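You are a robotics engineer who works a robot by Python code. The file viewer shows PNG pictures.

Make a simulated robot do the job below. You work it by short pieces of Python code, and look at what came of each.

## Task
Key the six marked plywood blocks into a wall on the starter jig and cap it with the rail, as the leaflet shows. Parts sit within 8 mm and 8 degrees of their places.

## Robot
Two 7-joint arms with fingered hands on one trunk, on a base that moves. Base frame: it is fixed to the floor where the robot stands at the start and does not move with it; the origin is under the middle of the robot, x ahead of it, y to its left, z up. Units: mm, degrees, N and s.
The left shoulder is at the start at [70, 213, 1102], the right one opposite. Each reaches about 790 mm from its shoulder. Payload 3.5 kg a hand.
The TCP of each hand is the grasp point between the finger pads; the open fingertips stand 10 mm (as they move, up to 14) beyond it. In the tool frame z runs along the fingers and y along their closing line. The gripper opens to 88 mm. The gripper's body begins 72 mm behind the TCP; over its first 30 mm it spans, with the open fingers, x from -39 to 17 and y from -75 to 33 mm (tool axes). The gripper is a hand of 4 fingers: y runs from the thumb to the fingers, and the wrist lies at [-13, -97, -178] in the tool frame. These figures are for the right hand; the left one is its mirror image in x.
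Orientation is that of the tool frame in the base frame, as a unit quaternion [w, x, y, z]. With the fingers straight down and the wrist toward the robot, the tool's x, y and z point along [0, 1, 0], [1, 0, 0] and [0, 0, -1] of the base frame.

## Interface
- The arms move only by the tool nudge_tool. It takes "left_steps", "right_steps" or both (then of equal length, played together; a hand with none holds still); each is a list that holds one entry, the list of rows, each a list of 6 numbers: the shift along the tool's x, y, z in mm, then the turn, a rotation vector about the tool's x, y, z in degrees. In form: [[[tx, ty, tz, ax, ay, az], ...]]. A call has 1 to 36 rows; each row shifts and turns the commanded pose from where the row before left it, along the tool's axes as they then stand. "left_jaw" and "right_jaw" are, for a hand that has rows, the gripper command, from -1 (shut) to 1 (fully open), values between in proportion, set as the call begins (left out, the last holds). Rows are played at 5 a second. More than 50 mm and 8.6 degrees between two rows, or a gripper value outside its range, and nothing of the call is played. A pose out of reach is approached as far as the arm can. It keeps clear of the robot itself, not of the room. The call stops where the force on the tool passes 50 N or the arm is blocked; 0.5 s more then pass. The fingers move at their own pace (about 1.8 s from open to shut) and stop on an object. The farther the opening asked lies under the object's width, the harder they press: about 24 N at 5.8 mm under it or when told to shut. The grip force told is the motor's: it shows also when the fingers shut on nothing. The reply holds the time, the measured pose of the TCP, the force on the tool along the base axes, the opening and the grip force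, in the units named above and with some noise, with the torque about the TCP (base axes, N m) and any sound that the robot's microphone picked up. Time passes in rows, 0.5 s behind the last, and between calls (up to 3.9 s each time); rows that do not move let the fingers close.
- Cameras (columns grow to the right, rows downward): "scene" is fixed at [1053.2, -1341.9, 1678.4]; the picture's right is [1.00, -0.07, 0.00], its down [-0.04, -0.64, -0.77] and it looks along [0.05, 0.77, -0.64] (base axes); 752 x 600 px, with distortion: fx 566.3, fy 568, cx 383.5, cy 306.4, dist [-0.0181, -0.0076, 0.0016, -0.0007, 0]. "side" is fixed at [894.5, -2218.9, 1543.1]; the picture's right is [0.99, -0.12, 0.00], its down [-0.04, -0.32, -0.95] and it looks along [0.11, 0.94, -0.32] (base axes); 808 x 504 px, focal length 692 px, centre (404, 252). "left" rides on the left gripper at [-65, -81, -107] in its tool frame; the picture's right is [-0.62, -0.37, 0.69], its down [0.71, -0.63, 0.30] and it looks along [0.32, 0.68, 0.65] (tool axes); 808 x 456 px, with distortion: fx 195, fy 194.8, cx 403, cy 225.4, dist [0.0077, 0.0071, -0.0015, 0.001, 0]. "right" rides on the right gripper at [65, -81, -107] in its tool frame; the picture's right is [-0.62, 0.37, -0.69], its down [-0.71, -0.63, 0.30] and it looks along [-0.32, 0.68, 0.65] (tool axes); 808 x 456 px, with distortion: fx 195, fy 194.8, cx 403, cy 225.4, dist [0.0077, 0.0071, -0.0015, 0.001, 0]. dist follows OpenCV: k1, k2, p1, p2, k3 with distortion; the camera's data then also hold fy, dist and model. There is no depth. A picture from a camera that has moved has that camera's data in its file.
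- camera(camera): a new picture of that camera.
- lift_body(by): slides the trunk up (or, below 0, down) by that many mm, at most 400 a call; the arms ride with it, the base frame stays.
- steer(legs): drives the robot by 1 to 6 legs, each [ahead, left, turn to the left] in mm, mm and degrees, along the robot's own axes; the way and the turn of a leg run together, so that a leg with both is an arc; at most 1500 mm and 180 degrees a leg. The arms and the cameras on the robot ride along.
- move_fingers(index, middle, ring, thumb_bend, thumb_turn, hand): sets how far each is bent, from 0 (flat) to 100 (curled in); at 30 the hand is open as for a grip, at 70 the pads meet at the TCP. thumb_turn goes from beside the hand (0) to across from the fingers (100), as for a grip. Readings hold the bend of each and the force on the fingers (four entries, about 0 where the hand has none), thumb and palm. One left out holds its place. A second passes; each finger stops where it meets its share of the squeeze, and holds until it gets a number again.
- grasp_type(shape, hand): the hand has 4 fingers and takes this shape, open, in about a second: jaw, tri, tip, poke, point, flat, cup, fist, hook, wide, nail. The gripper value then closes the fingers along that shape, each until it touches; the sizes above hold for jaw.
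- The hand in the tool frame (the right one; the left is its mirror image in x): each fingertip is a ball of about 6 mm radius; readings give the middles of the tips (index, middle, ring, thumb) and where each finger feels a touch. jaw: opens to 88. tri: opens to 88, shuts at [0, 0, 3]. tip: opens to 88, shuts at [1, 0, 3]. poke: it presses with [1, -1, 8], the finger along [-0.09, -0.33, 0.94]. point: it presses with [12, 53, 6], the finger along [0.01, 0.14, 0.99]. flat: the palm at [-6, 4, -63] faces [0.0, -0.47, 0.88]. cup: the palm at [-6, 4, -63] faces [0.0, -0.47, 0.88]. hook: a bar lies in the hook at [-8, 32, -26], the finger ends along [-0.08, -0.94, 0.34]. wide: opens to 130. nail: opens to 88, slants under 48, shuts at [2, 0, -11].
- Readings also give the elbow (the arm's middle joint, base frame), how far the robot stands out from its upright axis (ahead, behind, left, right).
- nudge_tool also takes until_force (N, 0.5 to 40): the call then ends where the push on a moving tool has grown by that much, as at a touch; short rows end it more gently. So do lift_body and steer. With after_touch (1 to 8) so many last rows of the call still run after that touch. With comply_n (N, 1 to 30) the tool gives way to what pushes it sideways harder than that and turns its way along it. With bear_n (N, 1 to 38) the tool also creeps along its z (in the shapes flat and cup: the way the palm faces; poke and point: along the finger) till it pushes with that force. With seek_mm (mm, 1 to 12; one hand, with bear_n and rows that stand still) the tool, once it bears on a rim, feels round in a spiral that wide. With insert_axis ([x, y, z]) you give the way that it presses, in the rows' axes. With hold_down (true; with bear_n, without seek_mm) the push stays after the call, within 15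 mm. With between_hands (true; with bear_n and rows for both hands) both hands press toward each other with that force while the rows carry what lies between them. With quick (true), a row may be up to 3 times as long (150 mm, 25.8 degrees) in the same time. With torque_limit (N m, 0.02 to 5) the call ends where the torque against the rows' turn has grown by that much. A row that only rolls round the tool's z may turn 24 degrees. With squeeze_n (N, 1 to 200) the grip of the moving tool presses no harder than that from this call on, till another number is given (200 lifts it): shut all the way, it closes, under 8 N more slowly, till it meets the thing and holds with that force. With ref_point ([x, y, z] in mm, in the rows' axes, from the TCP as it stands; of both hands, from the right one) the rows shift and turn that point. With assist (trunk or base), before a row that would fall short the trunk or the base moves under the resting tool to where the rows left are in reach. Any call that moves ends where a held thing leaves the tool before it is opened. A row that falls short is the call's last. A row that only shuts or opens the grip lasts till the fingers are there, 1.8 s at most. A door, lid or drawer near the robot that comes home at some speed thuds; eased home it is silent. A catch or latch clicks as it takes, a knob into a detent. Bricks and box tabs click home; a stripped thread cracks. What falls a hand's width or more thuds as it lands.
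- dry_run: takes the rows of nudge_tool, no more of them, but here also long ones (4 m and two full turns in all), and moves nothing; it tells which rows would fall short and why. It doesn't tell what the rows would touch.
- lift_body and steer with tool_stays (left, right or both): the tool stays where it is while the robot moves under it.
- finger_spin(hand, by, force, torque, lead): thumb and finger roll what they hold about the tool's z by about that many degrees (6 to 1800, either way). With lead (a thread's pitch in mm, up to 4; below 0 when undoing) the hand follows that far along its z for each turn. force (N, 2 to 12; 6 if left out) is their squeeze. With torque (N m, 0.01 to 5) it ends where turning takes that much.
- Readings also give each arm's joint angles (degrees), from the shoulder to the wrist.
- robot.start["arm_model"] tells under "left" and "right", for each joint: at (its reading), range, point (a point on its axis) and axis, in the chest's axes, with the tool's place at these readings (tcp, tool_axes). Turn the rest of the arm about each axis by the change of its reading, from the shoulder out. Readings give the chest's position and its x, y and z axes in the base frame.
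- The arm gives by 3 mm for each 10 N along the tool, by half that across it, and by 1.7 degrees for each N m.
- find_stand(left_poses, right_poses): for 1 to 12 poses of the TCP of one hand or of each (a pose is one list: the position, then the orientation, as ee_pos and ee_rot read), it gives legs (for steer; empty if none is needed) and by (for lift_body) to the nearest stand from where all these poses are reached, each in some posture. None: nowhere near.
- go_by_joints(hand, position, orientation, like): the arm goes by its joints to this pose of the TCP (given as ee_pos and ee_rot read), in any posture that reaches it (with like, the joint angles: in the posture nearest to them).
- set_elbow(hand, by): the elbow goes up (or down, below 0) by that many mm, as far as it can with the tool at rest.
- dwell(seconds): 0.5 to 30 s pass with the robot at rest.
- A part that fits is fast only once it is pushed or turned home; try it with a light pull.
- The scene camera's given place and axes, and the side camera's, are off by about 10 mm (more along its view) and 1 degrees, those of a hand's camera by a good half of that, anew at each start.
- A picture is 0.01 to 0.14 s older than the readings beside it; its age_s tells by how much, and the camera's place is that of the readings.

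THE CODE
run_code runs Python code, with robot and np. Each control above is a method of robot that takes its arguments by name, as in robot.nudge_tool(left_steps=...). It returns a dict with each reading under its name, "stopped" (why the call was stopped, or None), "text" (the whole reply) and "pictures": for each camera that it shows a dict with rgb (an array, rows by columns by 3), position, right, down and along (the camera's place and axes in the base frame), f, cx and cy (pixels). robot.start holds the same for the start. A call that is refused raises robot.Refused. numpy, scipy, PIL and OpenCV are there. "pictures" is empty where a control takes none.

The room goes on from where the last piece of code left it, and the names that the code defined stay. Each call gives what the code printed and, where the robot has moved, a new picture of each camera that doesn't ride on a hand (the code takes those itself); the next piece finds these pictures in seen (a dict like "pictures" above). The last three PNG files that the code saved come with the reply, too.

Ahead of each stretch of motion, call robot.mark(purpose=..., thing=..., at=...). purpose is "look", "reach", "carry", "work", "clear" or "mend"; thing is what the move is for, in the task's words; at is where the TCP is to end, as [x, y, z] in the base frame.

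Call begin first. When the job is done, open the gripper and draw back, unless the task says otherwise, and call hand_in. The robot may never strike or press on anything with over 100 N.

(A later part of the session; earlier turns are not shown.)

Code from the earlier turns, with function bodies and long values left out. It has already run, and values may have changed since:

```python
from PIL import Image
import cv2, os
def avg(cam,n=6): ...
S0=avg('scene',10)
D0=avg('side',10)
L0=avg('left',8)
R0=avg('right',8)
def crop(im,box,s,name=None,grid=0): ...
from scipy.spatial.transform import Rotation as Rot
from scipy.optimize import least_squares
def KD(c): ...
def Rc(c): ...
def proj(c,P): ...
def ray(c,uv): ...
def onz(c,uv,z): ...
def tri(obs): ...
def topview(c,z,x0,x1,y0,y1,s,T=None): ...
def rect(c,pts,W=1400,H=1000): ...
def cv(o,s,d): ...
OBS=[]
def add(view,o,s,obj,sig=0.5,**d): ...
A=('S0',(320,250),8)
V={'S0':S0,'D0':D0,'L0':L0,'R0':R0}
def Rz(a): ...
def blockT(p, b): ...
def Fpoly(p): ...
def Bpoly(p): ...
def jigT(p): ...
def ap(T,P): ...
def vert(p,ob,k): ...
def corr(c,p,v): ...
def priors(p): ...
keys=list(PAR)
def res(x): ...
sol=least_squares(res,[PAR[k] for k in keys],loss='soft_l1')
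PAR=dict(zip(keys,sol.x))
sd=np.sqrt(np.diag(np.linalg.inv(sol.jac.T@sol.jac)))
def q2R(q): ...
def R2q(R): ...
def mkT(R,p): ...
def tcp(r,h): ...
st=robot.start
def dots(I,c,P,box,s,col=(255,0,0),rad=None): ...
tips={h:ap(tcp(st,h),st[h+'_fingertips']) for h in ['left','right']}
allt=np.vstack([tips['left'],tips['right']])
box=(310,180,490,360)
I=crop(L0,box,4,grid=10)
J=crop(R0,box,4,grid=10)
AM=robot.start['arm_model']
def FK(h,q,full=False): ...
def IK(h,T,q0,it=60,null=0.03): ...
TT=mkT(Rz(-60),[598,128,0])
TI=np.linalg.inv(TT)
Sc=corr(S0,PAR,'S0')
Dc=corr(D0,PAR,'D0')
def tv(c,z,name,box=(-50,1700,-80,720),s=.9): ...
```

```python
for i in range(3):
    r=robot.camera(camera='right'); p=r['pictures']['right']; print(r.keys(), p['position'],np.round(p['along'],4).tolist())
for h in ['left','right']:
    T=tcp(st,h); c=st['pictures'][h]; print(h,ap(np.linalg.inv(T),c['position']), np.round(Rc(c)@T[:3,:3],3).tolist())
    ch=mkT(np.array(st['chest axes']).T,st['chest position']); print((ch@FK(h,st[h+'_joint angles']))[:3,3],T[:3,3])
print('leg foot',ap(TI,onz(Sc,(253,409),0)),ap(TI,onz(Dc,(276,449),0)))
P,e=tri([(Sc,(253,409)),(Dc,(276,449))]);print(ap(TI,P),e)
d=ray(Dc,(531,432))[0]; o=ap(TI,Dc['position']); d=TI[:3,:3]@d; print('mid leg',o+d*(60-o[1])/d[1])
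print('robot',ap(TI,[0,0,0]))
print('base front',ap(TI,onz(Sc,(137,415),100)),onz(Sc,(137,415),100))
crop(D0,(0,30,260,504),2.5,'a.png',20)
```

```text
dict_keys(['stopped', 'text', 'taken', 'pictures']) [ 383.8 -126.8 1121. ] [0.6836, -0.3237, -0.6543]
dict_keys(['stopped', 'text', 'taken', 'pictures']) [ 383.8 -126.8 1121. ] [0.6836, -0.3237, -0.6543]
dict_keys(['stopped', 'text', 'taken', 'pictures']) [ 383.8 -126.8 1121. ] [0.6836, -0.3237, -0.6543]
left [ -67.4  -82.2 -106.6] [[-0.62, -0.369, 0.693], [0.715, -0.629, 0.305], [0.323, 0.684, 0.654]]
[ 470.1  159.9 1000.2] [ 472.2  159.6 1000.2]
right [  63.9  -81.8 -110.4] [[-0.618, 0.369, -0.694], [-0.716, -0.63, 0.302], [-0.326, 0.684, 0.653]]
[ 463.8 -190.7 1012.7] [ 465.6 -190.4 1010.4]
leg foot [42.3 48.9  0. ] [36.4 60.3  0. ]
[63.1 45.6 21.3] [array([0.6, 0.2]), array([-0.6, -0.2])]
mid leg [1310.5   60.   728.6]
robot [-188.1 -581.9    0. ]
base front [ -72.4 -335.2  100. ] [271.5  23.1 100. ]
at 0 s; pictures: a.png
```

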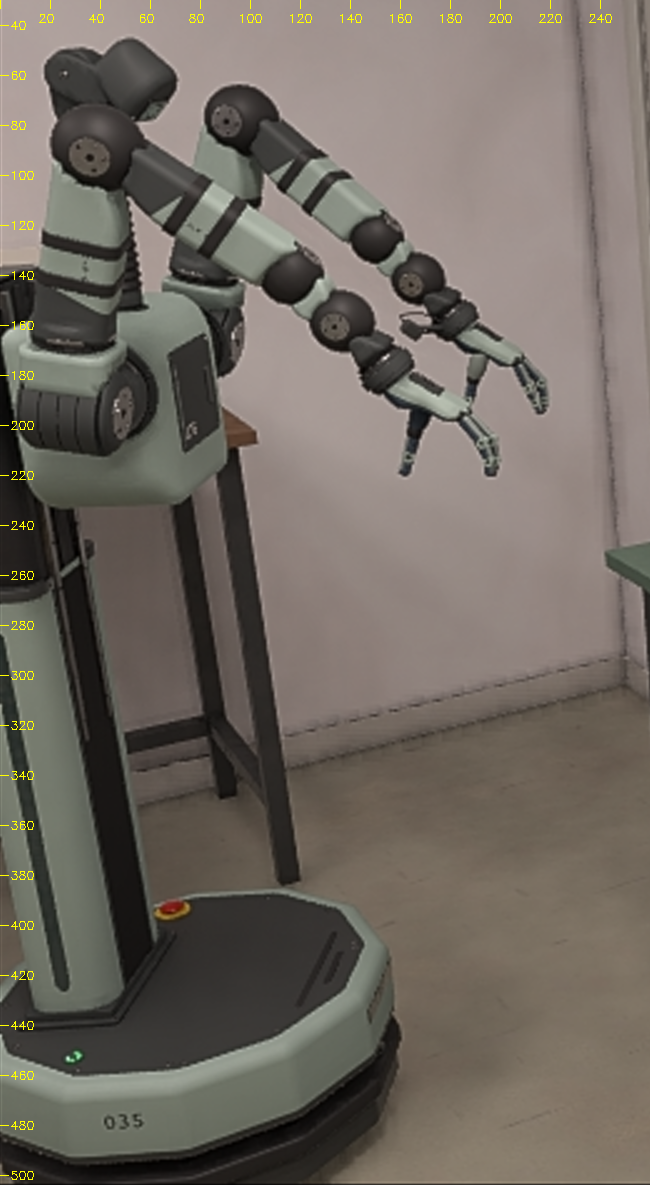

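```python
from scipy.spatial.transform import Slerp
def nrm(v): v=np.array(v,float); return v/np.linalg.norm(v)
def Ryz(y,z):
    z=nrm(z); y=np.array(y,float); y=nrm(y-z*(y@z)); return np.c_[np.cross(y,z),y,z]
def grasp(Tb,uvw,ysign=1,tilt=0,yv=None):
    u,v,w=Tb[:3,0],Tb[:3,1],Tb[:3,2]; t=np.radians(tilt)
    z=-(w*np.cos(t)+v*np.sin(t)); y=ysign*u if yv is None else ysign*v
    return mkT(Ryz(y,z),ap(Tb,uvw))
def slotT(p,kind,i):
    J=jigT(p); x=p['px']+i*p['pitch']; cu=p['W']/2; cw=p['t']/2
    if kind=='b': return J@mkT(np.array([[-1,0,0],[0,0,-1],[0,1,0.]]),[x+cu,p['py']+cw,0])
    return J@mkT(np.array([[1,0,0],[0,0,-1],[0,1,0.]]),[x-(p['U']+p['u4'])/2,p['py']+cw-(p['t']+p['T'])/2+cw,p['Hf']])
def sh(T,d): T=T.copy(); T[:3,3]+=np.array(d,float); return T
def sht(T,d): return sh(T,TT[:3,:3]@np.array(d,float))   # shift in table axes
def shl(T,d): return sh(T,T[:3,:3]@np.array(d,float))
def lin(Ts,step=15):
    out=[Ts[0]]
    for A,B in zip(Ts[:-1],Ts[1:]):
        rv=Rot.from_matrix(A[:3,:3].T@B[:3,:3]).as_rotvec(); n=int(max(1,np.degrees(np.linalg.norm(rv))/step,np.linalg.norm(B[:3,3]-A[:3,3])/80))+1
        for k in range(1,n+1): out.append(mkT(A[:3,:3]@Rot.from_rotvec(rv*k/n).as_matrix(),A[:3,3]+(B[:3,3]-A[:3,3])*k/n))
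    return out
def chestT(a,b,z,yaw=0): return TT@mkT(Rz(90+yaw),[a,b,z])
def chk(h,C,Ts,q0=None,verb=False):
    q=np.array(st[h+'_joint angles']) if q0 is None else q0; Ci=np.linalg.inv(C)
    Ts=[C@FK(h,q)]+Ts; out=[]
    for A,B in zip(Ts[:-1],Ts[1:]):
        me=0;mm=999
        for T in lin([A,B])[1:]:
            q,e,m,el=IK(h,Ci@T,q,it=16); me=max(me,e); mm=min(mm,m)
        out.append((round(me),round(mm)))
        if verb: print('   ',np.round(q),round(me),round(mm),ap(TI@C,el).round())
    return out[:],q
import time; t0=time.time()
mid=lambda a,b,z,y,zz: TT@mkT(Ryz(y,zz),[a,b,z])
for a,b,z in [(640,-220,1102),(640,-220,1250),(580,-200,1200)]:
    C=chestT(a,b,z); print('stand',a,b,z)
    for nm,h,ys,tl,uvw in [('b3','right',-1,28,(89,121,15)),('b2','left',1,25,(89,115,15)),('b1','left',-1,0,(89,105,17)),('o1','left',1,0,(29,20,28)),('o2','left',-1,0,(29,20,28)),('o3','right',1,0,(29,20,28))]:
        G=grasp(blockT(PAR,nm),uvw,ys,tl); r0,q=chk(h,C,[G]); s=f'{nm} {h} pick {r0}'
        for i in range(3):
            Pp=grasp(slotT(PAR,nm[0],i),uvw,ys,tl)
            via=[mid(800,250,1000,(0,1,0),(0,.5,-.87))] if nm=='b3' else []
            r,_=chk(h,C,via+[Pp],q); s+=f' slot{i} {r[-1]}'
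        print(s)
print(time.time()-t0)
```

```text
stand 640 -220 1102
b3 right pick [(0, 8)] slot0 (330, 0) slot1 (115, 0) slot2 (13, 0)
b2 left pick [(208, 0)] slot0 (65, 0) slot1 (229, 0) slot2 (468, 0)
b1 left pick [(0, 8)] slot0 (236, 0) slot1 (274, 0) slot2 (15, 0)
o1 left pick [(15, 0)] slot0 (401, 0) slot1 (461, 0) slot2 (865, 0)
o2 left pick [(84, 0)] slot0 (206, 0) slot1 (346, 0) slot2 (1287, 0)
o3 right pick [(18, 0)] slot0 (715, 0) slot1 (531, 0) slot2 (354, 0)
stand 640 -220 1250
b3 right pick [(0, 11)] slot0 (50, 0) slot1 (68, 0) slot2 (15, 0)
b2 left pick [(251, 0)] slot0 (144, 0) slot1 (283, 0) slot2 (508, 0)
b1 left pick [(0, 11)] slot0 (227, 0) slot1 (498, 0) slot2 (192, 0)
o1 left pick [(0, 3)] slot0 (295, 0) slot1 (355, 0) slot2 (464, 0)
o2 left pick [(0, 4)] slot0 (0, 4) slot1 (112, 0) slot2 (395, 0)
o3 right pick [(0, 3)] slot0 (696, 0) slot1 (495, 0) slot2 (294, 0)
stand 580 -200 1200
b3 right pick [(0, 9)] slot0 (412, 0) slot1 (243, 0) slot2 (87, 0)
b2 left pick [(370, 0)] slot0 (214, 0) slot1 (395, 0) slot2 (639, 0)
b1 left pick [(0, 11)] slot0 (305, 0) slot1 (582, 0) slot2 (170, 0)
o1 left pick [(46, 0)] slot0 (527, 0) slot1 (755, 0) slot2 (877, 0)
o2 left pick [(27, 0)] slot0 (20, 0) slot1 (248, 0) slot2 (249, 0)
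o3 right pick [(0, 0)] slot0 (586, 0) slot1 (383, 0) slot2 (184, 0)
7.736085414886475
at 0 s; pictures: none, as the robot has not moved
```

```python
def _K(a): return np.array([[0,-a[2],a[1]],[a[2],0,-a[0]],[-a[1],a[0],0]])
MOD={}
for h in AM:
    m=AM[h]; ax=np.array([nrm(a) for a in m['axis']]); u,s,v=np.linalg.svd(np.array(m['tool_axes']).T)
    MOD[h]=dict(ax=ax,pt=np.array(m['point']),at=np.array(m['at']),K=[_K(a) for a in ax],R0=u@v,p0=np.array(m['tcp']),rg=np.array(m['range']))
def FKb(h,Q):
    m=MOD[h]; N=len(Q); R=np.tile(np.eye(3),(N,1,1)); t=np.zeros((N,3)); pts=np.empty((N,7,3)); axs=np.empty((N,7,3)); th=np.radians(Q-m['at'])
    for i in range(7):
        pts[:,i]=R@m['pt'][i]+t; axs[:,i]=R@m['ax'][i]; K=m['K'][i]
        Ri=np.eye(3)+np.sin(th[:,i])[:,None,None]*K+(1-np.cos(th[:,i]))[:,None,None]*(K@K)
        R=R@Ri; t=pts[:,i]-R@m['pt'][i]
    return R@m['R0'],R@m['p0']+t,pts,axs
def IKb(h,Tt,Q,it=40,null=.3):
    m=MOD[h]; rg=m['rg']; mid_=rg.mean(1); half=(rg[:,1]-rg[:,0])/2; Q=Q.copy(); Tt=np.broadcast_to(Tt,(len(Q),4,4))
    for k in range(it+1):
        R,p,pts,axs=FKb(h,Q)
        e=np.c_[(Tt[:,:3,3]-p)/300,Rot.from_matrix(Tt[:,:3,:3]@R.transpose(0,2,1)).as_rotvec()]
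        if k==it: break
        J=np.concatenate([np.cross(axs,p[:,None]-pts)/300,axs],2).transpose(0,2,1)
        Jp=J.transpose(0,2,1)@np.linalg.inv(J@J.transpose(0,2,1)+3e-4*np.eye(6))
        g=-((Q-mid_)/half)**7*(null if k<it-5 else 0)
        dq=(Jp@(e-(J@g[...,None])[...,0])[...,None])[...,0]+g
        dq*=np.minimum(1,.4/np.maximum(np.abs(dq).max(1),1e-9))[:,None]
        Q=np.clip(Q+np.degrees(dq),rg[:,0],rg[:,1])
    err=np.linalg.norm(e[:,:3],axis=1)*300+5*np.degrees(np.linalg.norm(e[:,3:],axis=1))
    return Q,err,np.minimum(Q-rg[:,0],rg[:,1]-Q).min(1),pts
rng=np.random.default_rng(0)
def best(h,C,T,n=40):
    rg=MOD[h]['rg']; Q=rg[:,0]+(rg[:,1]-rg[:,0])*(.1+.8*rng.random((n,7)))
    Q,e,m,pts=IKb(h,np.linalg.inv(C)@T,Q,50); m=np.where(e<3,m,-1); i=np.argmax(m); return m[i],Q[i],ap(C,pts[i])
t0=time.time()
GR=[('b3','right',-1,28,(89,121,15)),('b2','left',1,25,(89,115,15)),('b1','left',-1,0,(89,105,17)),('o1','left',1,0,(29,20,28)),('o2','left',-1,0,(29,20,28)),('o3','right',1,0,(29,20,28))]
for a,b,z in [(640,-220,1250),(640,-330,1102),(640,-330,1250),(640,-420,1150)]:
    C=chestT(a,b,z); print('stand',a,b,z)
    for nm,h,ys,tl,uvw in GR:
        m,q,_=best(h,C,grasp(blockT(PAR,nm),uvw,ys,tl)); s=f'{nm} {h} pick {m:.0f} {q.round().astype(int)}'
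        for i in range(3):
            m,q,_=best(h,C,grasp(slotT(PAR,nm[0],i),uvw,ys,tl)); s+=f' | {m:.0f} {q.round().astype(int)}'
        print(s)
print(time.time()-t0)
```

```text
stand 640 -220 1250
b3 right pick 36 [  74   30   46   38  -11  -41 -132] | -1 [ 57 -23 112   2  84 115 113] | -1 [  78  -21 -147   66   30 -115  -60] | 0 [   3  -11  144  103  -84   19 -132]
b2 left pick 6 [  37  -12   86   77   -1  109 -102] | 0 [   3  -19  141   91  -84    9 -124] | -1 [  78  -23    6   74   84  -23 -172] | -1 [ 47 -23  70  23 -30 105 -16]
b1 left pick 59 [ 84  64  39  61  -1 -10 -68] | 39 [ 23  47 102 105 -36  -1 131] | 46 [ 25  25  99  98 -38   9 120] | 23 [ 33   0  88  75 -46  15 123]
o1 left pick 25 [108  50 -28 119 -53  24 -86] | 23 [ 47  56  67 121 -56   8 132] | 30 [ 37  32  80 114 -54  21 117] | 29 [ 31   6  88  95 -50  23 110]
o2 left pick 16 [ 97  11 -21 128 -54  59 -49] | 6 [  -7  -12  136   98  -78  -11 -103] | -1 [ 61  -9  61  84   0 115  36] | -1 [  71  -23   -5   74   84  -62 -172]
o3 right pick 43 [  9 101  99 101 -19   0 -88] | -1 [ 52 -23  15  29  84  32 161] | -1 [ 170  147  -61  103  -84   -8 -120] | 6 [  -7   -6  137  103  -78   -7 -103]
stand 640 -330 1102
b3 right pick -1 [  70    4 -128   25    0   82   54] | -1 [ -66  130  147  144   84 -115   32] | -1 [ 71   6  94  84 -11 115 -20] | 8 [122 -15  29  96  75  15 126]
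b2 left pick 0 [  51  -15  107   79   -1  115 -124] | 1 [ 68  19  99  96   1 114  -9] | 1 [ 70  -7  97  70   2 114  -6] | -1 [170 147 -58   2  84 115 172]
b1 left pick 43 [104  46  14  45  -1 -29 -46] | 22 [ 47  49 110 108 -13  13 150] | 35 [ 46  25 110 100 -15  25 137] | 25 [ 51   2 103  80 -23  29 133]
o1 left pick 23 [130  16 -46 121 -54  13 -50] | 17 [ 51  59 110 122 -11  20 155] | 29 [ 55  34 103 115 -18  37 143] | 30 [ 55   7 101  97 -25  42 132]
o2 left pick 17 [ 90  69  84 127  62  33 -41] | 1 [  21  -17  140   99  -83    7 -125] | -1 [  45  -23  147    4   84 -115  110] | -1 [ 74 -23  78  43   2 114  15]
o3 right pick 42 [ 77 103  92 102  42  -1 -90] | -1 [ 76 -23  78  55   2 115  16] | -1 [ 170  147  -54  124  -83    8 -158] | 2 [  21  -11  141  104  -82   11 -126]
stand 640 -330 1250
b3 right pick -1 [ 66  13  64   2   7 -57 172] | -1 [ 170  147  -52  105  -84   15 -172] | 14 [ 60  -8 103  51  67 101  58] | 16 [60 26 89 87 10 99 11]
b2 left pick 6 [  43  -17   96   56    2   94 -110] | 13 [ 61  14  83  78   2 102  10] | 9 [ 59 -14  84  47  -1  98   6] | -1 [ 57 -23  84   6   0  90   6]
b1 left pick -1 [ 70  43  46  25   1 -27 -58] | 32 [ 32  37 111  84 -22  -7 140] | 40 [ 35  17 107  76 -25   2 132] | 15 [ 38  -8 104  49 -29   1 131]
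o1 left pick 40 [106  34 -21 104 -42  22 -58] | 31 [ 34  49 105 103 -26   3 141] | 42 [ 35  27 105  96 -27  14 130] | 27 [ 45   4  89  76 -38  21 134]
o2 left pick 33 [ 43  65 105 111  28  44 -77] | 1 [ 17 -11 135  71 -83   4 -91] | 1 [ 64 -11  64  61   0 114  32] | -1 [ 39 -23  55   2   2  78  28]
o3 right pick 55 [ 45  89  90  89   8   0 -90] | -1 [   8  -23  147   31  -32  -68 -118] | -1 [ -66  147 -137  101   84   44  172] | 3 [ 16  -5 135  77 -81   8 -91]
stand 640 -420 1150
b3 right pick -1 [  84   24   51   30    1  -51 -127] | -1 [  84  -23  -61    4  -10  -86 -172] | 18 [ 69  -5  99  50   1  93 -10] | 27 [ 63  13  96  65 -55  88 -62]
b2 left pick 2 [  56  -21  113   48    9   92 -119] | 26 [ 65   3  91  55 -52  89 -53] | -1 [ 73 -23 -30  11  75 -34 103] | -1 [ 124  -23   -3  108   -1  -67 -139]
b1 left pick -1 [-66 139 123   2 -55   3  41] | 25 [ 47  34 117  78  -6  -3 147] | 33 [ 49  14 114  69 -10   6 139] | 11 [ 54 -12 112  41 -15   3 137]
o1 left pick 45 [ 78  76  87  99  38  10 -86] | 20 [ 49  45 115  96  -6   6 152] | 31 [ 49  24 115  90  -9  18 141] | 23 [ 53   0 110  70 -15  20 135]
o2 left pick 41 [ 97  54  62 103  40  26 -50] | 10 [ 78  15  74  80  10 105  32] | 12 [ 74 -11  73  52  -2 103  18] | -1 [-66 147 147 144 -60 115 -10]
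o3 right pick 54 [110  82  47  83  30  -4 -86] | -1 [  59  -23 -111    2   42  -85  159] | 12 [ 72 -11  58  46 -59 103 -27] | 12 [ 81  20  70  84   5 103  30]
5.675342559814453
at 0 s; pictures: none, as the robot has not moved
```

```python
def sols(h,C,T,n=60):
    rg=MOD[h]['rg']; Q=rg[:,0]+(rg[:,1]-rg[:,0])*(.05+.9*rng.random((n,7)))
    Q,e,m,pts=IKb(h,np.linalg.inv(C)@T,Q,45,null=.3); ok=(e<3)&(m>1); return Q[ok],m[ok],pts[ok]
def follow(h,C,Ts,Q):
    Ci=np.linalg.inv(C); mm=np.full(len(Q),999.); 
    for T in Ts:
        Q2,e,m,pts=IKb(h,Ci@T,Q,10,null=.25); jump=np.abs(Q2-Q).max(1); Q=Q2; mm=np.minimum(mm,np.where(e<4,m,-e/10))
    return Q,mm
def Rplace(roll,tilt=0):
    # z into the wall, tilted down; roll 0: y up, +90: y left, -90: y right  (table axes)
    R=Ryz((0,0,1),(0,1,0)); R=Rot.from_euler('y',-roll,degrees=True).as_matrix()@R
    return Rot.from_euler('x',-tilt,degrees=True).as_matrix()@R
def Rpick(yaw): return Rz(yaw)@Ryz((0,1,0),(0,0,-1))
print(Rplace(90).round(1))
for a,b,z in [(640,-330,1102),(640,-330,1250),(640,-450,1102),(640,-450,1250)]:
  C=chestT(a,b,z); print('stand',a,b,z)
  for pa in (540,800):
    for zz in (930,):
      s=f' left place a={pa} z={zz}: '
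      for roll in range(-180,180,45):
        Q,m,pts=sols('left',C,TT@mkT(Rplace(roll),[pa,270,zz]))
        s+=f' {roll}:['
        for sel in (Q[:,6]<0,Q[:,6]>=0):
            if sel.any(): i=np.argmax(np.where(sel,m,-1)); s+=f'm{m[i]:.0f} j7={Q[i,6]:.0f} '
        s+=']'
      print(s)
```

```text
[[-0. -1.  0.]
 [ 0.  0.  1.]
 [-1.  0.  0.]]
stand 640 -330 1102
 left place a=540 z=930:  -180:[m19 j7=-7 m16 j7=4 ] -135:[m14 j7=-156 m31 j7=140 ] -90:[m23 j7=149 ] -45:[m3 j7=-23 m5 j7=167 ] 0:[m11 j7=-152 ] 45:[m6 j7=-128 ] 90:[] 135:[m11 j7=37 ]
 left place a=800 z=930:  -180:[m5 j7=63 ] -135:[m7 j7=-150 m22 j7=130 ] -90:[m8 j7=-137 m26 j7=132 ] -45:[m5 j7=-145 m12 j7=150 ] 0:[] 45:[] 90:[] 135:[]
stand 640 -330 1250
 left place a=540 z=930:  -180:[m7 j7=-158 m49 j7=121 ] -135:[m6 j7=-151 m47 j7=124 ] -90:[m1 j7=-167 m33 j7=139 ] -45:[m7 j7=-155 m9 j7=163 ] 0:[m12 j7=-66 m9 j7=42 ] 45:[m14 j7=-33 m9 j7=61 ] 90:[m13 j7=-18 m10 j7=86 ] 135:[m4 j7=-37 m26 j7=12 ]
 left place a=800 z=930:  -180:[m2 j7=88 ] -135:[m18 j7=122 ] -90:[m3 j7=-144 m17 j7=134 ] -45:[] 0:[] 45:[] 90:[] 135:[]
stand 640 -450 1102
 left place a=540 z=930:  -180:[m3 j7=-160 m37 j7=134 ] -135:[m14 j7=-142 m40 j7=132 ] -90:[m28 j7=-136 m23 j7=149 ] -45:[m19 j7=-86 m5 j7=167 ] 0:[m22 j7=-71 m14 j7=2 ] 45:[m20 j7=-12 m19 j7=12 ] 90:[m25 j7=-3 m25 j7=15 ] 135:[m27 j7=-9 m33 j7=47 ]
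 left place a=800 z=930:  -180:[] -135:[m7 j7=133 ] -90:[m7 j7=-139 m12 j7=139 ] -45:[] 0:[] 45:[] 90:[] 135:[]
stand 640 -450 1250
 left place a=540 z=930:  -180:[m5 j7=-167 m39 j7=94 ] -135:[m18 j7=-148 m48 j7=124 ] -90:[m21 j7=-105 m29 j7=141 ] -45:[] 0:[] 45:[] 90:[] 135:[m23 j7=47 ]
 left place a=800 z=930:  -180:[] -135:[] -90:[] -45:[] 0:[] 45:[] 90:[] 135:[]
at 0 s; pictures: none, as the robot has not moved
```

```python
def path_between(G,Pp,long=False,n=14,lift=90):
    rv=Rot.from_matrix(Pp[:3,:3]@G[:3,:3].T).as_rotvec()
    if long: rv=rv*(1-2*np.pi/np.linalg.norm(rv))
    out=[]
    for s in np.linspace(0,1,n):
        p=G[:3,3]*(1-s)+Pp[:3,3]*s+np.array([0,0,lift*np.sin(np.pi*s)**.6 if 0<s<1 else 0])
        out.append(mkT(Rot.from_rotvec(rv*s).as_matrix()@G[:3,:3],p))
    return out
def score(h,C,G,Pp,Q0=None):
    Q=sols(h,C,G,30)[0] if Q0 is None else Q0
    if len(Q)==0: return -99,None,None
    bestv=(-99,None,None)
    ang=np.degrees(Rot.from_matrix(Pp[:3,:3]@G[:3,:3].T).magnitude())
    for long in ([False,True] if ang>160 else [False]):
        Q2,mm=follow(h,C,path_between(G,Pp,long),Q); i=np.argmax(mm)
        if mm[i]>bestv[0]: bestv=(mm[i],Q[i],Q2[i])
    return bestv
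def table(C,blocks,opts):
    for nm in blocks:
        for h in ['left','right']:
            for (lab,uvw,ys,tl,yv) in opts:
                G=grasp(blockT(PAR,nm),uvw,ys,tl,yv); Q=sols(h,C,G,30)[0]
                if len(Q)==0: continue
                Q=Q[:12]
                r=[score(h,C,G,grasp(slotT(PAR,nm[0],i),uvw,ys,tl,yv),Q) for i in range(3)]
                if max(x[0] for x in r)>5:
                    k=int(np.argmax([x[0] for x in r]))
                    print(nm,h,lab,ys,tl,[round(x[0]) for x in r],r[k][1].round().astype(int),r[k][2].round().astype(int))
t0=time.time()
ob=[('B',(89,112,17),ys,tl,None) for ys in (1,-1) for tl in (0,30,55)]
for s in [(640,-250,1200),(640,-360,1200)]:
    print(s); table(chestT(*s),['b1','b2','b3'],ob)
print(time.time()-t0)
```

```text
(640, -250, 1200)
b2 right B 1 30 [8, 6, 6] [ 36  62  98 129   5  42 -71] [  97    6   49  103   -6   47 -135]
b2 right B 1 55 [16, 16, 17] [ 81  45  19 115 -53  16 -50] [ 126   25    2  109  -31    1 -120]
b2 right B -1 55 [-35, -5, 10] [ 75  33  70  73  63 -58 109] [117 -13  31 102  69   3 116]
b3 right B 1 30 [12, -3, -1] [ 48  14 129  52 -17  79 -62] [ 112  -11   30  103  -10   49 -108]
b3 right B 1 55 [20, 26, 29] [ 45  21 107  59 -35  69 -43] [ 123   39   19  110  -12   -1 -128]
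b3 right B -1 55 [-6, -6, 11] [ 49  38 127  49  33 -20 153] [117 -12  32 102  69   3 116]
(640, -360, 1200)
b2 left B 1 0 [9, -2, -32] [  39   -2  115   82   12   85 -102] [ 71   4  53  65 -30 103  12]
b2 right B 1 30 [25, 29, 28] [ 93  40  38 109  -5  29 -35] [ 107   10   21   88  -28   24 -127]
b2 right B 1 55 [24, 39, 40] [ 79  45  40  97 -31   6 -35] [ 112   25   18   78  -21  -16 -113]
b2 right B -1 30 [-41, -12, 8] [ 79  -5  23  23  63 -96 114] [101 -15  25  75  73  22 119]
b2 right B -1 55 [-44, -14, 7] [ 77  10  40  31  29 -96 128] [108 -15  22  68  63  -6  93]
14.663116216659546
at 0 s; pictures: none, as the robot has not moved
```

```python
t0=time.time()
ob=[('A',(105,112,45),ys,tl,None) for ys in (1,-1) for tl in (0,25,45)]
for s in [(300,-300,1200),(400,-330,1200),(450,-260,1250)]:
    print(s); table(chestT(*s),['b1'],ob)
for s in [(700,-280,1200),(800,-300,1150),(950,-280,1150)]:
    print(s); table(chestT(*s),['b2','b3'],ob)
print(time.time()-t0)
```

```text
(300, -300, 1200)
b1 left A -1 25 [8, -16, -54] [ 64  56  96  92  29  15 -58] [  92  -15   53   76    4   44 -127]
b1 left A -1 45 [11, -16, -63] [ 59  58  94  85  13  -6 -53] [  92  -12   66   70   22   23 -117]
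(400, -330, 1200)
b1 left A -1 25 [23, 2, -43] [ 65  57  98  74  31  -3 -68] [  96    0   46   89  -10   42 -135]
b1 left A -1 45 [27, 1, -44] [ 66  56  83  62  10 -28 -52] [  97    4   59   84   13   21 -120]
(450, -260, 1250)
b1 left A -1 25 [21, 8, -20] [ 64  68  82  80  14  -7 -67] [  95   -1   28  102  -35   55 -145]
b1 left A -1 45 [29, 15, -18] [ 49  63  96  64   8 -32 -60] [  86   18   62  102    8   36 -135]
(700, -280, 1200)
b2 right A 1 25 [10, 16, 11] [ 53  45  98 123  34  53 -45] [ 104    6   30  109  -31   50 -142]
b2 right A 1 45 [17, 18, 17] [100  10   2 118 -56  41 -25] [ 118   -2   26  106  -14   30 -103]
b3 right A 1 25 [7, 0, -1] [ 61   3 129  30   3  78 -49] [ 103  -16   41   90    2   50 -111]
b3 right A 1 45 [17, 25, 28] [ 51  10 117  49 -27  73 -54] [ 122   11    4  113  -38   22 -121]
(800, -300, 1150)
b2 right A 1 25 [2, 16, 23] [ 92  16  69 115  49  46   5] [ 113   14   30  113  -26   43 -139]
b2 right A 1 45 [0, 24, 23] [ 55  36  96 118  18  45 -44] [ 101    4   67   91   23   24 -114]
b3 right A 1 45 [0, 20, 20] [ 63  -3 113  35  -7  79 -34] [ 112   -3   52   91   14   21 -102]
(950, -280, 1150)
b2 left A -1 0 [8, 7, -1] [ 112  -13  -26   82  -58  -61 -142] [  95   70   16   75  -75  -21 -164]
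b2 right A 1 25 [-30, 0, 12] [  32   -8  112   95  -14   81 -113] [  97    0   60   98    6   50 -132]
b2 right A 1 45 [-30, -2, 25] [ 41   6 105 100  10  59 -65] [  98    3   72   92   28   29 -115]
b3 left A 1 25 [22, -9, -7] [  86   -1   40   24   -1  -43 -107] [ 63  78  83 118 -27  77 -20]
b3 left A 1 45 [5, 5, 3] [ 62  13 128  49  41  10 168] [132  28   6 115  48  37  87]
26.62595248222351
at 0 s; pictures: none, as the robot has not moved
```

```python
t0=time.time()
oo=[('U',(29,20,30),ys,tl,None) for ys in (1,-1) for tl in (0,25)]+[('V',(29,30,38),ys,0,True) for ys in (1,-1)]+[('A',(105,112,45),ys,tl,None) for ys in (1,-1) for tl in (45,)]
for s in [(400,-400,1200),(550,-400,1250),(550,-450,1100)]:
    print(s); table(chestT(*s),['o1','o2'],oo)
for s in [(750,-400,1200),(900,-450,1100),(1050,-400,1200)]:
    print(s); table(chestT(*s),['o3'],oo)
print(time.time()-t0)
```

```text
(400, -400, 1200)
o1 left U 1 25 [24, -2, -49] [ 59  56  95 105  28  17 -65] [  98    1   51   79   -3   30 -132]
o1 left A 1 45 [12, -34, -63] [ 62  48  99  64  28 -27 -69] [ 108  -11   68   59   28    2 -113]
o1 right U 1 0 [8, 11, 11] [  43  -13  107   70  -14   92 -111] [ 86  28  41  88 -35  99  16]
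o1 right V 1 0 [6, 7, 7] [  70   -1   95   62   50    7 -114] [  35   32  107   63  -77   -9 -122]
o2 right U -1 0 [5, 9, 5] [  33    5  126   89   -4   83 -130] [  95   37    8   77  -74   13 -163]
o2 right U -1 25 [33, 32, 28] [96  9 44 95 17 32 -4] [ 115   17    7   95  -44   22 -133]
o2 right V -1 0 [9, 4, 3] [  83   14   73   66   39  -22 -119] [ 126  -14   11  104   17   29 -161]
o2 right A 1 45 [11, 21, 27] [ 88  18  53  63  44 -69 134] [136  19  -4  92  32  12  75]
o2 right A -1 45 [23, 23, 23] [102  12   1 114 -53  37 -19] [ 129   28  -20   73  -60  -22 -101]
(550, -400, 1250)
o1 left U 1 0 [16, 6, -12] [ 66  65  79 102  21  25 -84] [  91   -6   -4   74  -68   56 -150]
o1 left U 1 25 [33, 24, -1] [ 86  60  42  88  -4  -9 -63] [ 101   14   27   89  -30   27 -138]
o2 left U -1 0 [10, -17, -45] [ 88  35  51  98  28  37 -38] [ 66  -8  64  51  -3 101  30]
o2 left U -1 25 [10, -22, -45] [ 50  28 110  88  60  76 -71] [ 64  -1  84  63 -14 101  -8]
o2 left V 1 0 [6, -15, -30] [  81   33   65   64   35  -35 -137] [  32  -17  141   26  -66  -48 -141]
o2 left V -1 0 [7, 7, -73] [ 90 -16  22  55  68 -25  70] [ 80  13  82  85  52  57 146]
o2 right U -1 25 [18, 18, 18] [ 51  -5  99  61  19  46 -65] [ 100    7   31   85  -23   30 -133]
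o2 right A 1 45 [-14, 4, 12] [ 74 -11  53  29  42 -74 139] [127   4  14  97  51  13  97]
o2 right A -1 45 [33, 29, 28] [ 33  25 103  99   0  38 -72] [ 101   35   72   94   23    5 -135]
(550, -450, 1100)
o1 left U 1 0 [28, 16, -4] [121  55  39 106  30  10 -58] [ 113    7   15   86  -47   38 -144]
o1 left U 1 25 [41, 27, -5] [113  63  42  94  18 -16 -56] [ 116   20   42   87   -8   12 -131]
o2 left U -1 25 [5, -24, -43] [  39   20  141   99    0   98 -157] [ 76  -5  91  57 -42 102 -48]
o2 right U -1 25 [16, 16, 16] [ 72  -7 107  61  50  44 -43] [ 111   15   51   82   -1   14 -131]
o2 right A -1 45 [35, 34, 32] [ 65  27 101 108  34  42 -30] [ 120   25   66   75   28  -17 -126]
(750, -400, 1200)
o3 right U 1 0 [-47, -22, 7] [123  44 -13 103 -17  16 -48] [ 72  -1  67  66  -3 107  26]
o3 right U -1 0 [0, 10, 11] [  84   24  -12   27  -59  -92 -148] [  99   -1    0   84  -70   51 -155]
o3 right U -1 25 [2, 15, 17] [  85    6  -43   38  -63  -75 -130] [ 116    1    6   94  -40   32 -119]
o3 right V -1 0 [-30, 11, 12] [109  25  20  93  61   2  61] [ 89  14  80  90  62  51 157]
o3 right A 1 45 [-34, -8, 6] [ 96  21  41  91  70  45 -26] [126 -17  34  79  73  -6  98]
(900, -450, 1100)
o3 left A 1 45 [28, 28, 28] [ 73   5  96  71  29  27 -34] [ 126   45   48   64   21  -45 -142]
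o3 right U -1 0 [-30, 0, 12] [ 101   10   -2   43  -53  -98 -136] [ 110  -11   25   73  -23   43 -127]
o3 right U -1 25 [-47, -9, 14] [ 100   -4  -17   44  -47  -97 -127] [ 119   -9   30   71   -7   16 -103]
(1050, -400, 1200)
o3 left U 1 0 [-10, 9, 7] [ 43  -7 119  80  53  88 -66] [  79   50   27   47  -75  -11 -146]
o3 left U 1 25 [-1, 24, 24] [85  2 62 95 36 44 -2] [ 113   45   16   89  -37   -4 -148]
o3 left A 1 45 [36, 34, 40] [ 79  28  61  93  -1  23 -29] [ 126   45   40   96    7  -14 -131]
40.8663489818573
at 0 s; pictures: none, as the robot has not moved
```

```python
from scipy.ndimage import map_coordinates, gaussian_filter
PAR.update(pu0=95,pu1=114,pw0=33,pw1=53,ph=15, jpx=18,jpy=18, rx=0.,ry=0.,ra=-58.5,rL=341,rW=24,rH=20)
PAR['rx'],PAR['ry']=ap(TT,[982.5,344.8,0])[:2]
def prism(poly,lo,hi,axes=(0,1,2)):
    n=len(poly); Vv=np.zeros((2*n,3))
    for k,z in enumerate((lo,hi)):
        Vv[k*n:(k+1)*n,axes[0]]=[q[0] for q in poly]; Vv[k*n:(k+1)*n,axes[1]]=[q[1] for q in poly]; Vv[k*n:(k+1)*n,axes[2]]=z
    return Vv
def rectp(a,b,c,d): return [(a,c),(b,c),(b,d),(a,d)]
def pr_topo(n,off,fan=0):
    E=[(i,(i+1)%n) for i in range(n)]+[(n+i,n+(i+1)%n) for i in range(n)]+[(i,n+i) for i in range(n)]
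    Fc=[(i,(i+1)%n,n+i) for i in range(n)]+[((i+1)%n,n+(i+1)%n,n+i) for i in range(n)]
    caps=fan if isinstance(fan,list) else [(0,i,i+1) for i in range(1,n-1)]
    Fc+=caps+[tuple(n+j for j in c) for c in caps]
    return [(a+off,b+off) for a,b in E],[tuple(j+off for j in f) for f in Fc]
def blockV(p): return np.vstack([prism(Bpoly(p),0,p['t']),prism(Fpoly(p),p['t'],p['T']),prism(rectp(p['pu0'],p['pu1'],p['Hf'],p['Hf']+p['ph']),p['pw0'],p['pw1'])])
E1,F1=pr_topo(8,0,[(0,1,2),(0,2,6),(0,6,7),(2,3,6),(3,4,5),(3,5,6)]); E2,F2=pr_topo(9,16,[(0,1,2),(0,2,7),(0,7,8),(2,3,6),(2,6,7),(3,4,5),(3,5,6)]); E3,F3=pr_topo(4,34)
drop={(8,9),(9,10),(10,11),(11,12),(15,8),(16,17),(17,18),(18,19),(19,20),(24,16),(25,26)}
BE=[e for e in E1+E2+E3 if e not in drop]; BF=F1+F2+F3
def jigV(p):
    L=[prism(rectp(0,p['jL'],0,p['jD']),-p['jT'],0)]
    for i in range(3):
        d=i*p['pitch']; L.append(prism([(p['wx0']+d,0),(p['wx1']+d,0),(p['wx1']+d,p['wz1']),(p['wx0']+d,p['wz0'])],p['wy0'],p['wy1'],(0,2,1)))
        L.append(prism(rectp(p['px']+d-p['jpx']/2,p['px']+d+p['jpx']/2,p['py']-p['jpy']/2,p['py']+p['jpy']/2),0,p['pz']))
    return np.vstack(L)
JE=[];JF=[]
for k in range(7):
    e,f=pr_topo(4,8*k); JE+=e; JF+=f
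RE,RF=pr_topo(4,0)
def railV(p): return prism(rectp(0,p['rL'],0,p['rW']),0,p['rH'])
def railT(p): return mkT(Rz(p['ra']),[p['rx'],p['ry'],p['zt']])
def tabV(p): return ap(mkT(Rz(p['ta']),[p['tx'],p['ty'],p['zt']]),[[0,0,0],[1300,0,0],[0,550,0],[1300,550,0]])
PAR['ta']=-60.
# an item is 'b1' (as it lay), 'b1@name' (free pose with parameters name.*), 'jig', 'rail', 'tab'
FREE={}
def freeT(p,name):
    T0=FREE[name]; c=np.array([60,70,29.]) if not name.startswith('rail') else np.array([170,12,10.])
    dR=Rot.from_rotvec(np.radians([p[name+'.'+k] for k in 'abc'])).as_matrix(); cw=ap(T0,c)
    return mkT(dR@T0[:3,:3],cw+dR@(T0[:3,3]-cw)+np.array([p[name+'.'+k] for k in 'xyz']))
def newfree(name,T):
    FREE[name]=T.copy()
    for k in 'xyzabc': PAR[name+'.'+k]=0.
def itemV(p,it,cache=None):
    if it=='jig': return ap(jigT(p),jigV(p))
    if it=='tab': return tabV(p)
    if it.startswith('rail'): return ap(freeT(p,it) if '@' in it else railT(p),railV(p))
    return ap(freeT(p,it) if '@' in it else blockT(p,it),blockV(p))
def topo(it): return (JE,JF) if it=='jig' else ([(0,1),(0,2)],[]) if it=='tab' else (RE,RF) if it.startswith('rail') else (BE,BF)
def visible(o,P,Tr):
    if len(Tr)==0: return np.ones(len(P),bool)
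    d=P-o; L=np.linalg.norm(d,axis=1); d=d/L[:,None]; e1=Tr[:,1]-Tr[:,0]; e2=Tr[:,2]-Tr[:,0]; s=o-Tr[:,0]
    n=np.cross(e1,e2); det=-(d@n.T); det[np.abs(det)<1e-9]=1e-9
    t=(s*n).sum(1)/det; u=(d@np.cross(e2,s).T)/det; v=(d@np.cross(s,e1).T)/det
    return ~((u>1e-4)&(v>1e-4)&(u+v<1.0001)&(t>1)&(t<L[:,None]-1.0)).any(1)
VIEW={}   # name -> dict(c=camera,cam=calibration name,items=[...],mask)
def addview(name,c,cam,items,mask=None):
    VIEW[name]=dict(c=c,cam=cam,items=list(items),mask=mask,img=gaussian_filter(c['rgb'].astype(np.float32),(.6,.6,0)))
    if cam in('L0','R0'):
        for k in 'xyzabc': PAR[name+':'+k]=0.
def vcam(p,name):
    v=VIEW[name]; c=corr(v['c'],p,v['cam'])
    return corr(c,p,name+':') if v['cam'] in('L0','R0') else c
def samples(p,name,step=3):
    v=VIEW[name]; c=vcam(p,name); Vs={it:itemV(p,it) for it in v['items']}; H,W=v['img'].shape[:2]
    Tr=np.concatenate([Vs[it][np.array(topo(it)[1])] for it in Vs if it!='tab']); out={}
    for it in Vs:
        rows=[]
        for a,b in topo(it)[0]:
            A,B=Vs[it][a],Vs[it][b]; zz=(np.array([A,B])-c['position'])@c['along']
            if it!='tab' and zz.min()<20: continue
            L=np.linalg.norm(np.diff(proj(c,[A,B]),axis=0)) if it!='tab' else 200
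            if L<4 or L>1500: continue
            n=int(min(max(1,(L-3)/step),40 if it=='tab' else 14)); m=min(.4,2/L)
            rows+=[(a,b,m+(1-2*m)*(k+.5)/n) for k in range(n)]
        if not rows: continue
        r=np.array(rows); a=r[:,0].astype(int); b=r[:,1].astype(int); s=r[:,2:3]
        P=Vs[it][a]*(1-s)+Vs[it][b]*s; X=(P-c['position'])@Rc(c).T; uv=proj(c,P)
        ok=(X[:,2]>20)&(np.abs(X[:,0])<2.2*X[:,2])&(np.abs(X[:,1])<1.3*X[:,2])&(uv[:,0]>4)&(uv[:,0]<W-5)&(uv[:,1]>4)&(uv[:,1]<H-5)
        if ok.any(): ok[ok]=visible(c['position'],P[ok],Tr)
        if v['mask'] is not None and ok.any(): ok[ok]=v['mask'][uv[ok,1].astype(int),uv[ok,0].astype(int)]==0
        if not ok.any(): continue
        tg=proj(c,P+nrm_rows(Vs[it][b]-Vs[it][a])*.5)-uv; tg=nrm_rows(tg)
        out[it]=(a[ok],b[ok],s[ok],uv[ok],np.c_[-tg[:,1],tg[:,0]][ok])
    return out
def nrm_rows(X): return X/np.maximum(np.linalg.norm(X,axis=1),1e-9)[:,None]
def match(p,name,r=2.5):
    v=VIEW[name]; out={}; ts=np.arange(-r-.5,r+.51,.25)
    for it,(a,b,s,uv,n) in samples(p,name).items():
        tg=np.c_[n[:,1],-n[:,0]]; pr=0
        for o in (-.8,0,.8):
            Q=uv[:,None]+ts[None,:,None]*n[:,None]+o*tg[:,None]
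            pr=pr+np.stack([map_coordinates(v['img'][...,k],[Q[...,1],Q[...,0]],order=1) for k in range(3)],-1)/3
        g=np.linalg.norm(pr[:,4:]-pr[:,:-4],axis=2); tt=ts[2:-2]
        i=np.argmax(g*np.exp(-.5*(tt/(r*1.0))**2),1); ar=np.arange(len(i))
        for _ in range(3):
            i=np.clip(i,1,len(tt)-2); i=i+np.where(g[ar,i+1]>g[ar,i],1,np.where(g[ar,i-1]>g[ar,i],-1,0))
        ok=(i>0)&(i<len(tt)-1); i=np.clip(i,1,len(tt)-2); gm=g[ar,i]; den=g[ar,i-1]-2*gm+g[ar,i+1]
        d=tt[i]+.25*np.clip(.5*(g[ar,i-1]-g[ar,i+1])/np.minimum(den,-1e-6),-1,1); ok&=gm>7
        if it!='tab':
            wood=lambda c:(c[...,0]>c[...,1]+2)&(c[...,0]>c[...,2]+10)
            ok&=wood(pr[:,0])|wood(pr[:,-1])
        if ok.any(): out[it]=(a[ok],b[ok],s[ok],(uv+d[:,None]*n)[ok],n[ok],np.minimum(1,gm[ok]/25))
    return out
PTS=[]  # (view, world point, uv, sigma)
def prior(p,ks):
    r=[]
    for k in ks:
        if ':' in k: r.append(p[k]/(.7 if k[-1] in 'xyz' else .12))
        elif k[:2] in('S0','D0') and len(k)==3: r.append(p[k]/(12 if k[-1] in 'xyz' else .7))
        elif k[:2] in('L0','R0') and len(k)==3: r.append(p[k]/(4 if k[-1] in 'xyz' else .5))
        elif '.' in k: r.append(p[k]/(30 if k[-1] in 'xyz' else 15))
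        else: r.append((p[k]-PAR[k])/8)
    return r
def fit(views,ks,rs=(3,2,1.5),verb=True,extra=None):
    global PAR
    for r in rs:
        M={v:match(PAR,v,r) for v in views}; its={it for v in M for it in M[v]}
        def f(x):
            p=dict(PAR); p.update(zip(ks,x)); Vs={it:itemV(p,it) for it in its}; out=[]
            for v in views:
                c=vcam(p,v)
                if M[v]:
                    P=np.vstack([Vs[it][m[0]]*(1-m[2])+Vs[it][m[1]]*m[2] for it,m in M[v].items()]); uv,n,w=[np.concatenate([m[k] for m in M[v].values()]) for k in (3,4,5)]
                    out.append(((proj(c,P)-uv)*n).sum(1)*w/.5)
                for vv,P,uv,sg in PTS:
                    if vv==v: out.append((proj(c,P)[0]-uv)/sg*2)
            e=np.concatenate(out); e=np.sign(e)*np.sqrt(np.log1p(e*e))*.5
            return np.r_[e,prior(p,ks),extra(p) if extra else []]
        so=least_squares(f,[PAR[k] for k in ks],max_nfev=8,diff_step=None,x_scale=1.0); PAR.update(zip(ks,so.x))
    sd=np.sqrt(np.diag(np.linalg.inv(so.jac.T@so.jac)))
    if verb: print('n',len(so.fun),'rms',round(float(np.sqrt(np.mean(so.fun**2))*2),2),', '.join(f'{k}={v:.1f}±{s:.1f}' for k,v,s in zip(ks,so.x,sd) if ':' not in k or verb>1))
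def overlay(name,box=None,s=2,fn=None,grid=0):
    v=VIEW[name]; H,W=v['img'].shape[:2]; box=box or (0,0,W,H); I=crop(v['c'],box,s,grid=grid)
    for it,(a,b,ss,uv,n) in samples(PAR,name,2).items():
        for q in (uv-box[:2])*s: cv2.circle(I,(int(q[0]*16),int(q[1]*16)),18,(255,0,0),-1,cv2.LINE_AA,4)
    if fn: Image.fromarray(I).save(fn)
    return I
ALL=['b1','b2','b3','o1','o2','o3','jig','rail','tab']
def polymask(shape,*polys):
    m=np.zeros(shape[:2],np.uint8)
    for q in polys: cv2.fillPoly(m,[np.int32(q)],1)
    return m
addview('S0',S0,'S0',ALL); addview('D0',D0,'D0',ALL)
addview('L0',L0,'L0',['b1','o1','o2','jig','tab'],polymask(L0['rgb'].shape,[(0,180),(340,180),(395,205),(450,340),(0,456)]))
addview('R0',R0,'R0',['b1','o1','o2','jig','tab'],polymask(R0['rgb'].shape,[(808,180),(470,186),(405,205),(350,350),(808,456)]))
PTS=[('S0',tips['left'][3],np.array([120.3,162.5]),.8),('S0',tips['right'][3],np.array([70,225]),1),('S0',tips['left'][2],np.array([158.8,157.5]),1),('S0',tips['right'][2],np.array([111.5,228]),1),
 ('D0',tips['right'][3],np.array([161.6,218.6]),.7),('D0',tips['right'][2],np.array([195.6,219]),.8),('D0',tips['left'][0],np.array([215.8,194]),.8),
 ('L0',tips['left'][3],np.array([430,326.]),4),('L0',tips['left'][0],np.array([384,217.]),3),('R0',tips['right'][3],np.array([364,336.]),4),('R0',tips['right'][0],np.array([413,220.]),3)]
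PTS=[q for q in PTS if not(q[0]=='S0' and (q[2][0]==111.5 or q[2][0]==158.8))]
SHAPE='W h1 U h2 Hf u4 h4 u5 h5 H u3 h3 t T pu0 pu1 pw0 pw1 ph'.split(); JIG='jx jy ja jL jD jT pitch wx0 wx1 wy0 wy1 wz0 wz1 px py pz jpx jpy'.split()
def ck(*names): return [n+k for n in names for k in 'xyzabc']
def bk(*names): return [n+k for n in names for k in 'xya']
t0=time.time()
fit(list(VIEW),SHAPE+JIG+['zt','tx','ty','ta','rx','ry','ra','rL','rW','rH']+ck('S0','D0','L0','R0')+bk('b1','b2','b3','o1','o2','o3'),rs=(2,1.5))
print(time.time()-t0)
overlay('S0',(230,185,550,400),4.5,'a.png'); overlay('S0',(410,360,680,550),5,'b.png'); overlay('R0',(260,0,480,200),5,'c.png')
```

```text
n 2297 rms 0.47 W=59.9±0.5, h1=30.7±0.7, U=119.5±0.7, h2=86.1±0.8, Hf=134.9±0.8, u4=92.0±0.7, h4=89.5±1.0, u5=60.2±1.1, h5=59.1±0.5, H=148.7±0.7, u3=59.8±0.6, h3=89.1±0.5, t=28.9±0.4, T=58.8±0.4, pu0=98.7±1.2, pu1=113.7±1.1, pw0=27.9±1.5, pw1=51.6±0.7, ph=13.7±0.9, jx=997.5±1.9, jy=-194.9±2.0, ja=-59.9±0.2, jL=420.4±1.6, jD=129.9±1.2, jT=16.9±0.5, pitch=134.6±0.6, wx0=43.2±1.0, wx1=82.5±1.2, wy0=58.6±0.8, wy1=102.2±0.9, wz0=67.6±0.8, wz1=32.1±0.9, px=114.3±1.7, py=94.0±1.3, pz=13.2±1.4, jpx=14.7±1.8, jpy=15.7±1.7, zt=803.5±1.7, tx=596.6±1.4, ty=129.5±1.7, ta=-60.0±0.2, rx=1384.7±3.1, ry=-555.1±3.4, ra=-58.0±0.3, rL=337.3±2.6, rW=29.2±1.4, rH=23.0±0.9, S0x=6.5±4.7, S0y=0.5±2.9, S0z=-19.0±4.2, S0a=-0.4±0.1, S0b=-0.1±0.2, S0c=0.7±0.1, D0x=-5.4±6.4, D0y=-6.9±3.0, D0z=8.8±6.3, D0a=-0.4±0.1, D0b=0.0±0.2, D0c=-0.2±0.1, L0x=3.9±1.5, L0y=3.0±1.7, L0z=-0.8±1.9, L0a=-0.1±0.2, L0b=-0.6±0.2, L0c=0.6±0.1, R0x=-3.5±1.7, R0y=-1.5±1.5, R0z=3.5±1.7, R0a=0.1±0.2, R0b=-0.6±0.1, R0c=-0.2±0.1, b1x=1017.3±2.1, b1y=140.9±2.2, b1a=121.5±0.5, b2x=938.1±1.9, b2y=-406.1±2.1, b2a=-59.1±0.6, b3x=1463.3±3.0, b3y=-310.9±3.0, b3a=-150.3±0.5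, o1x=776.8±1.5, o1y=-85.9±1.5, o1a=106.7±0.4, o2x=903.5±1.7, o2y=-101.6±1.7, o2a=-61.1±0.5, o3x=1215.0±2.9, o3y=-882.7±2.9, o3a=120.0±0.4
11.079997062683105
at 0 s; pictures: a.png, b.png, c.png
```

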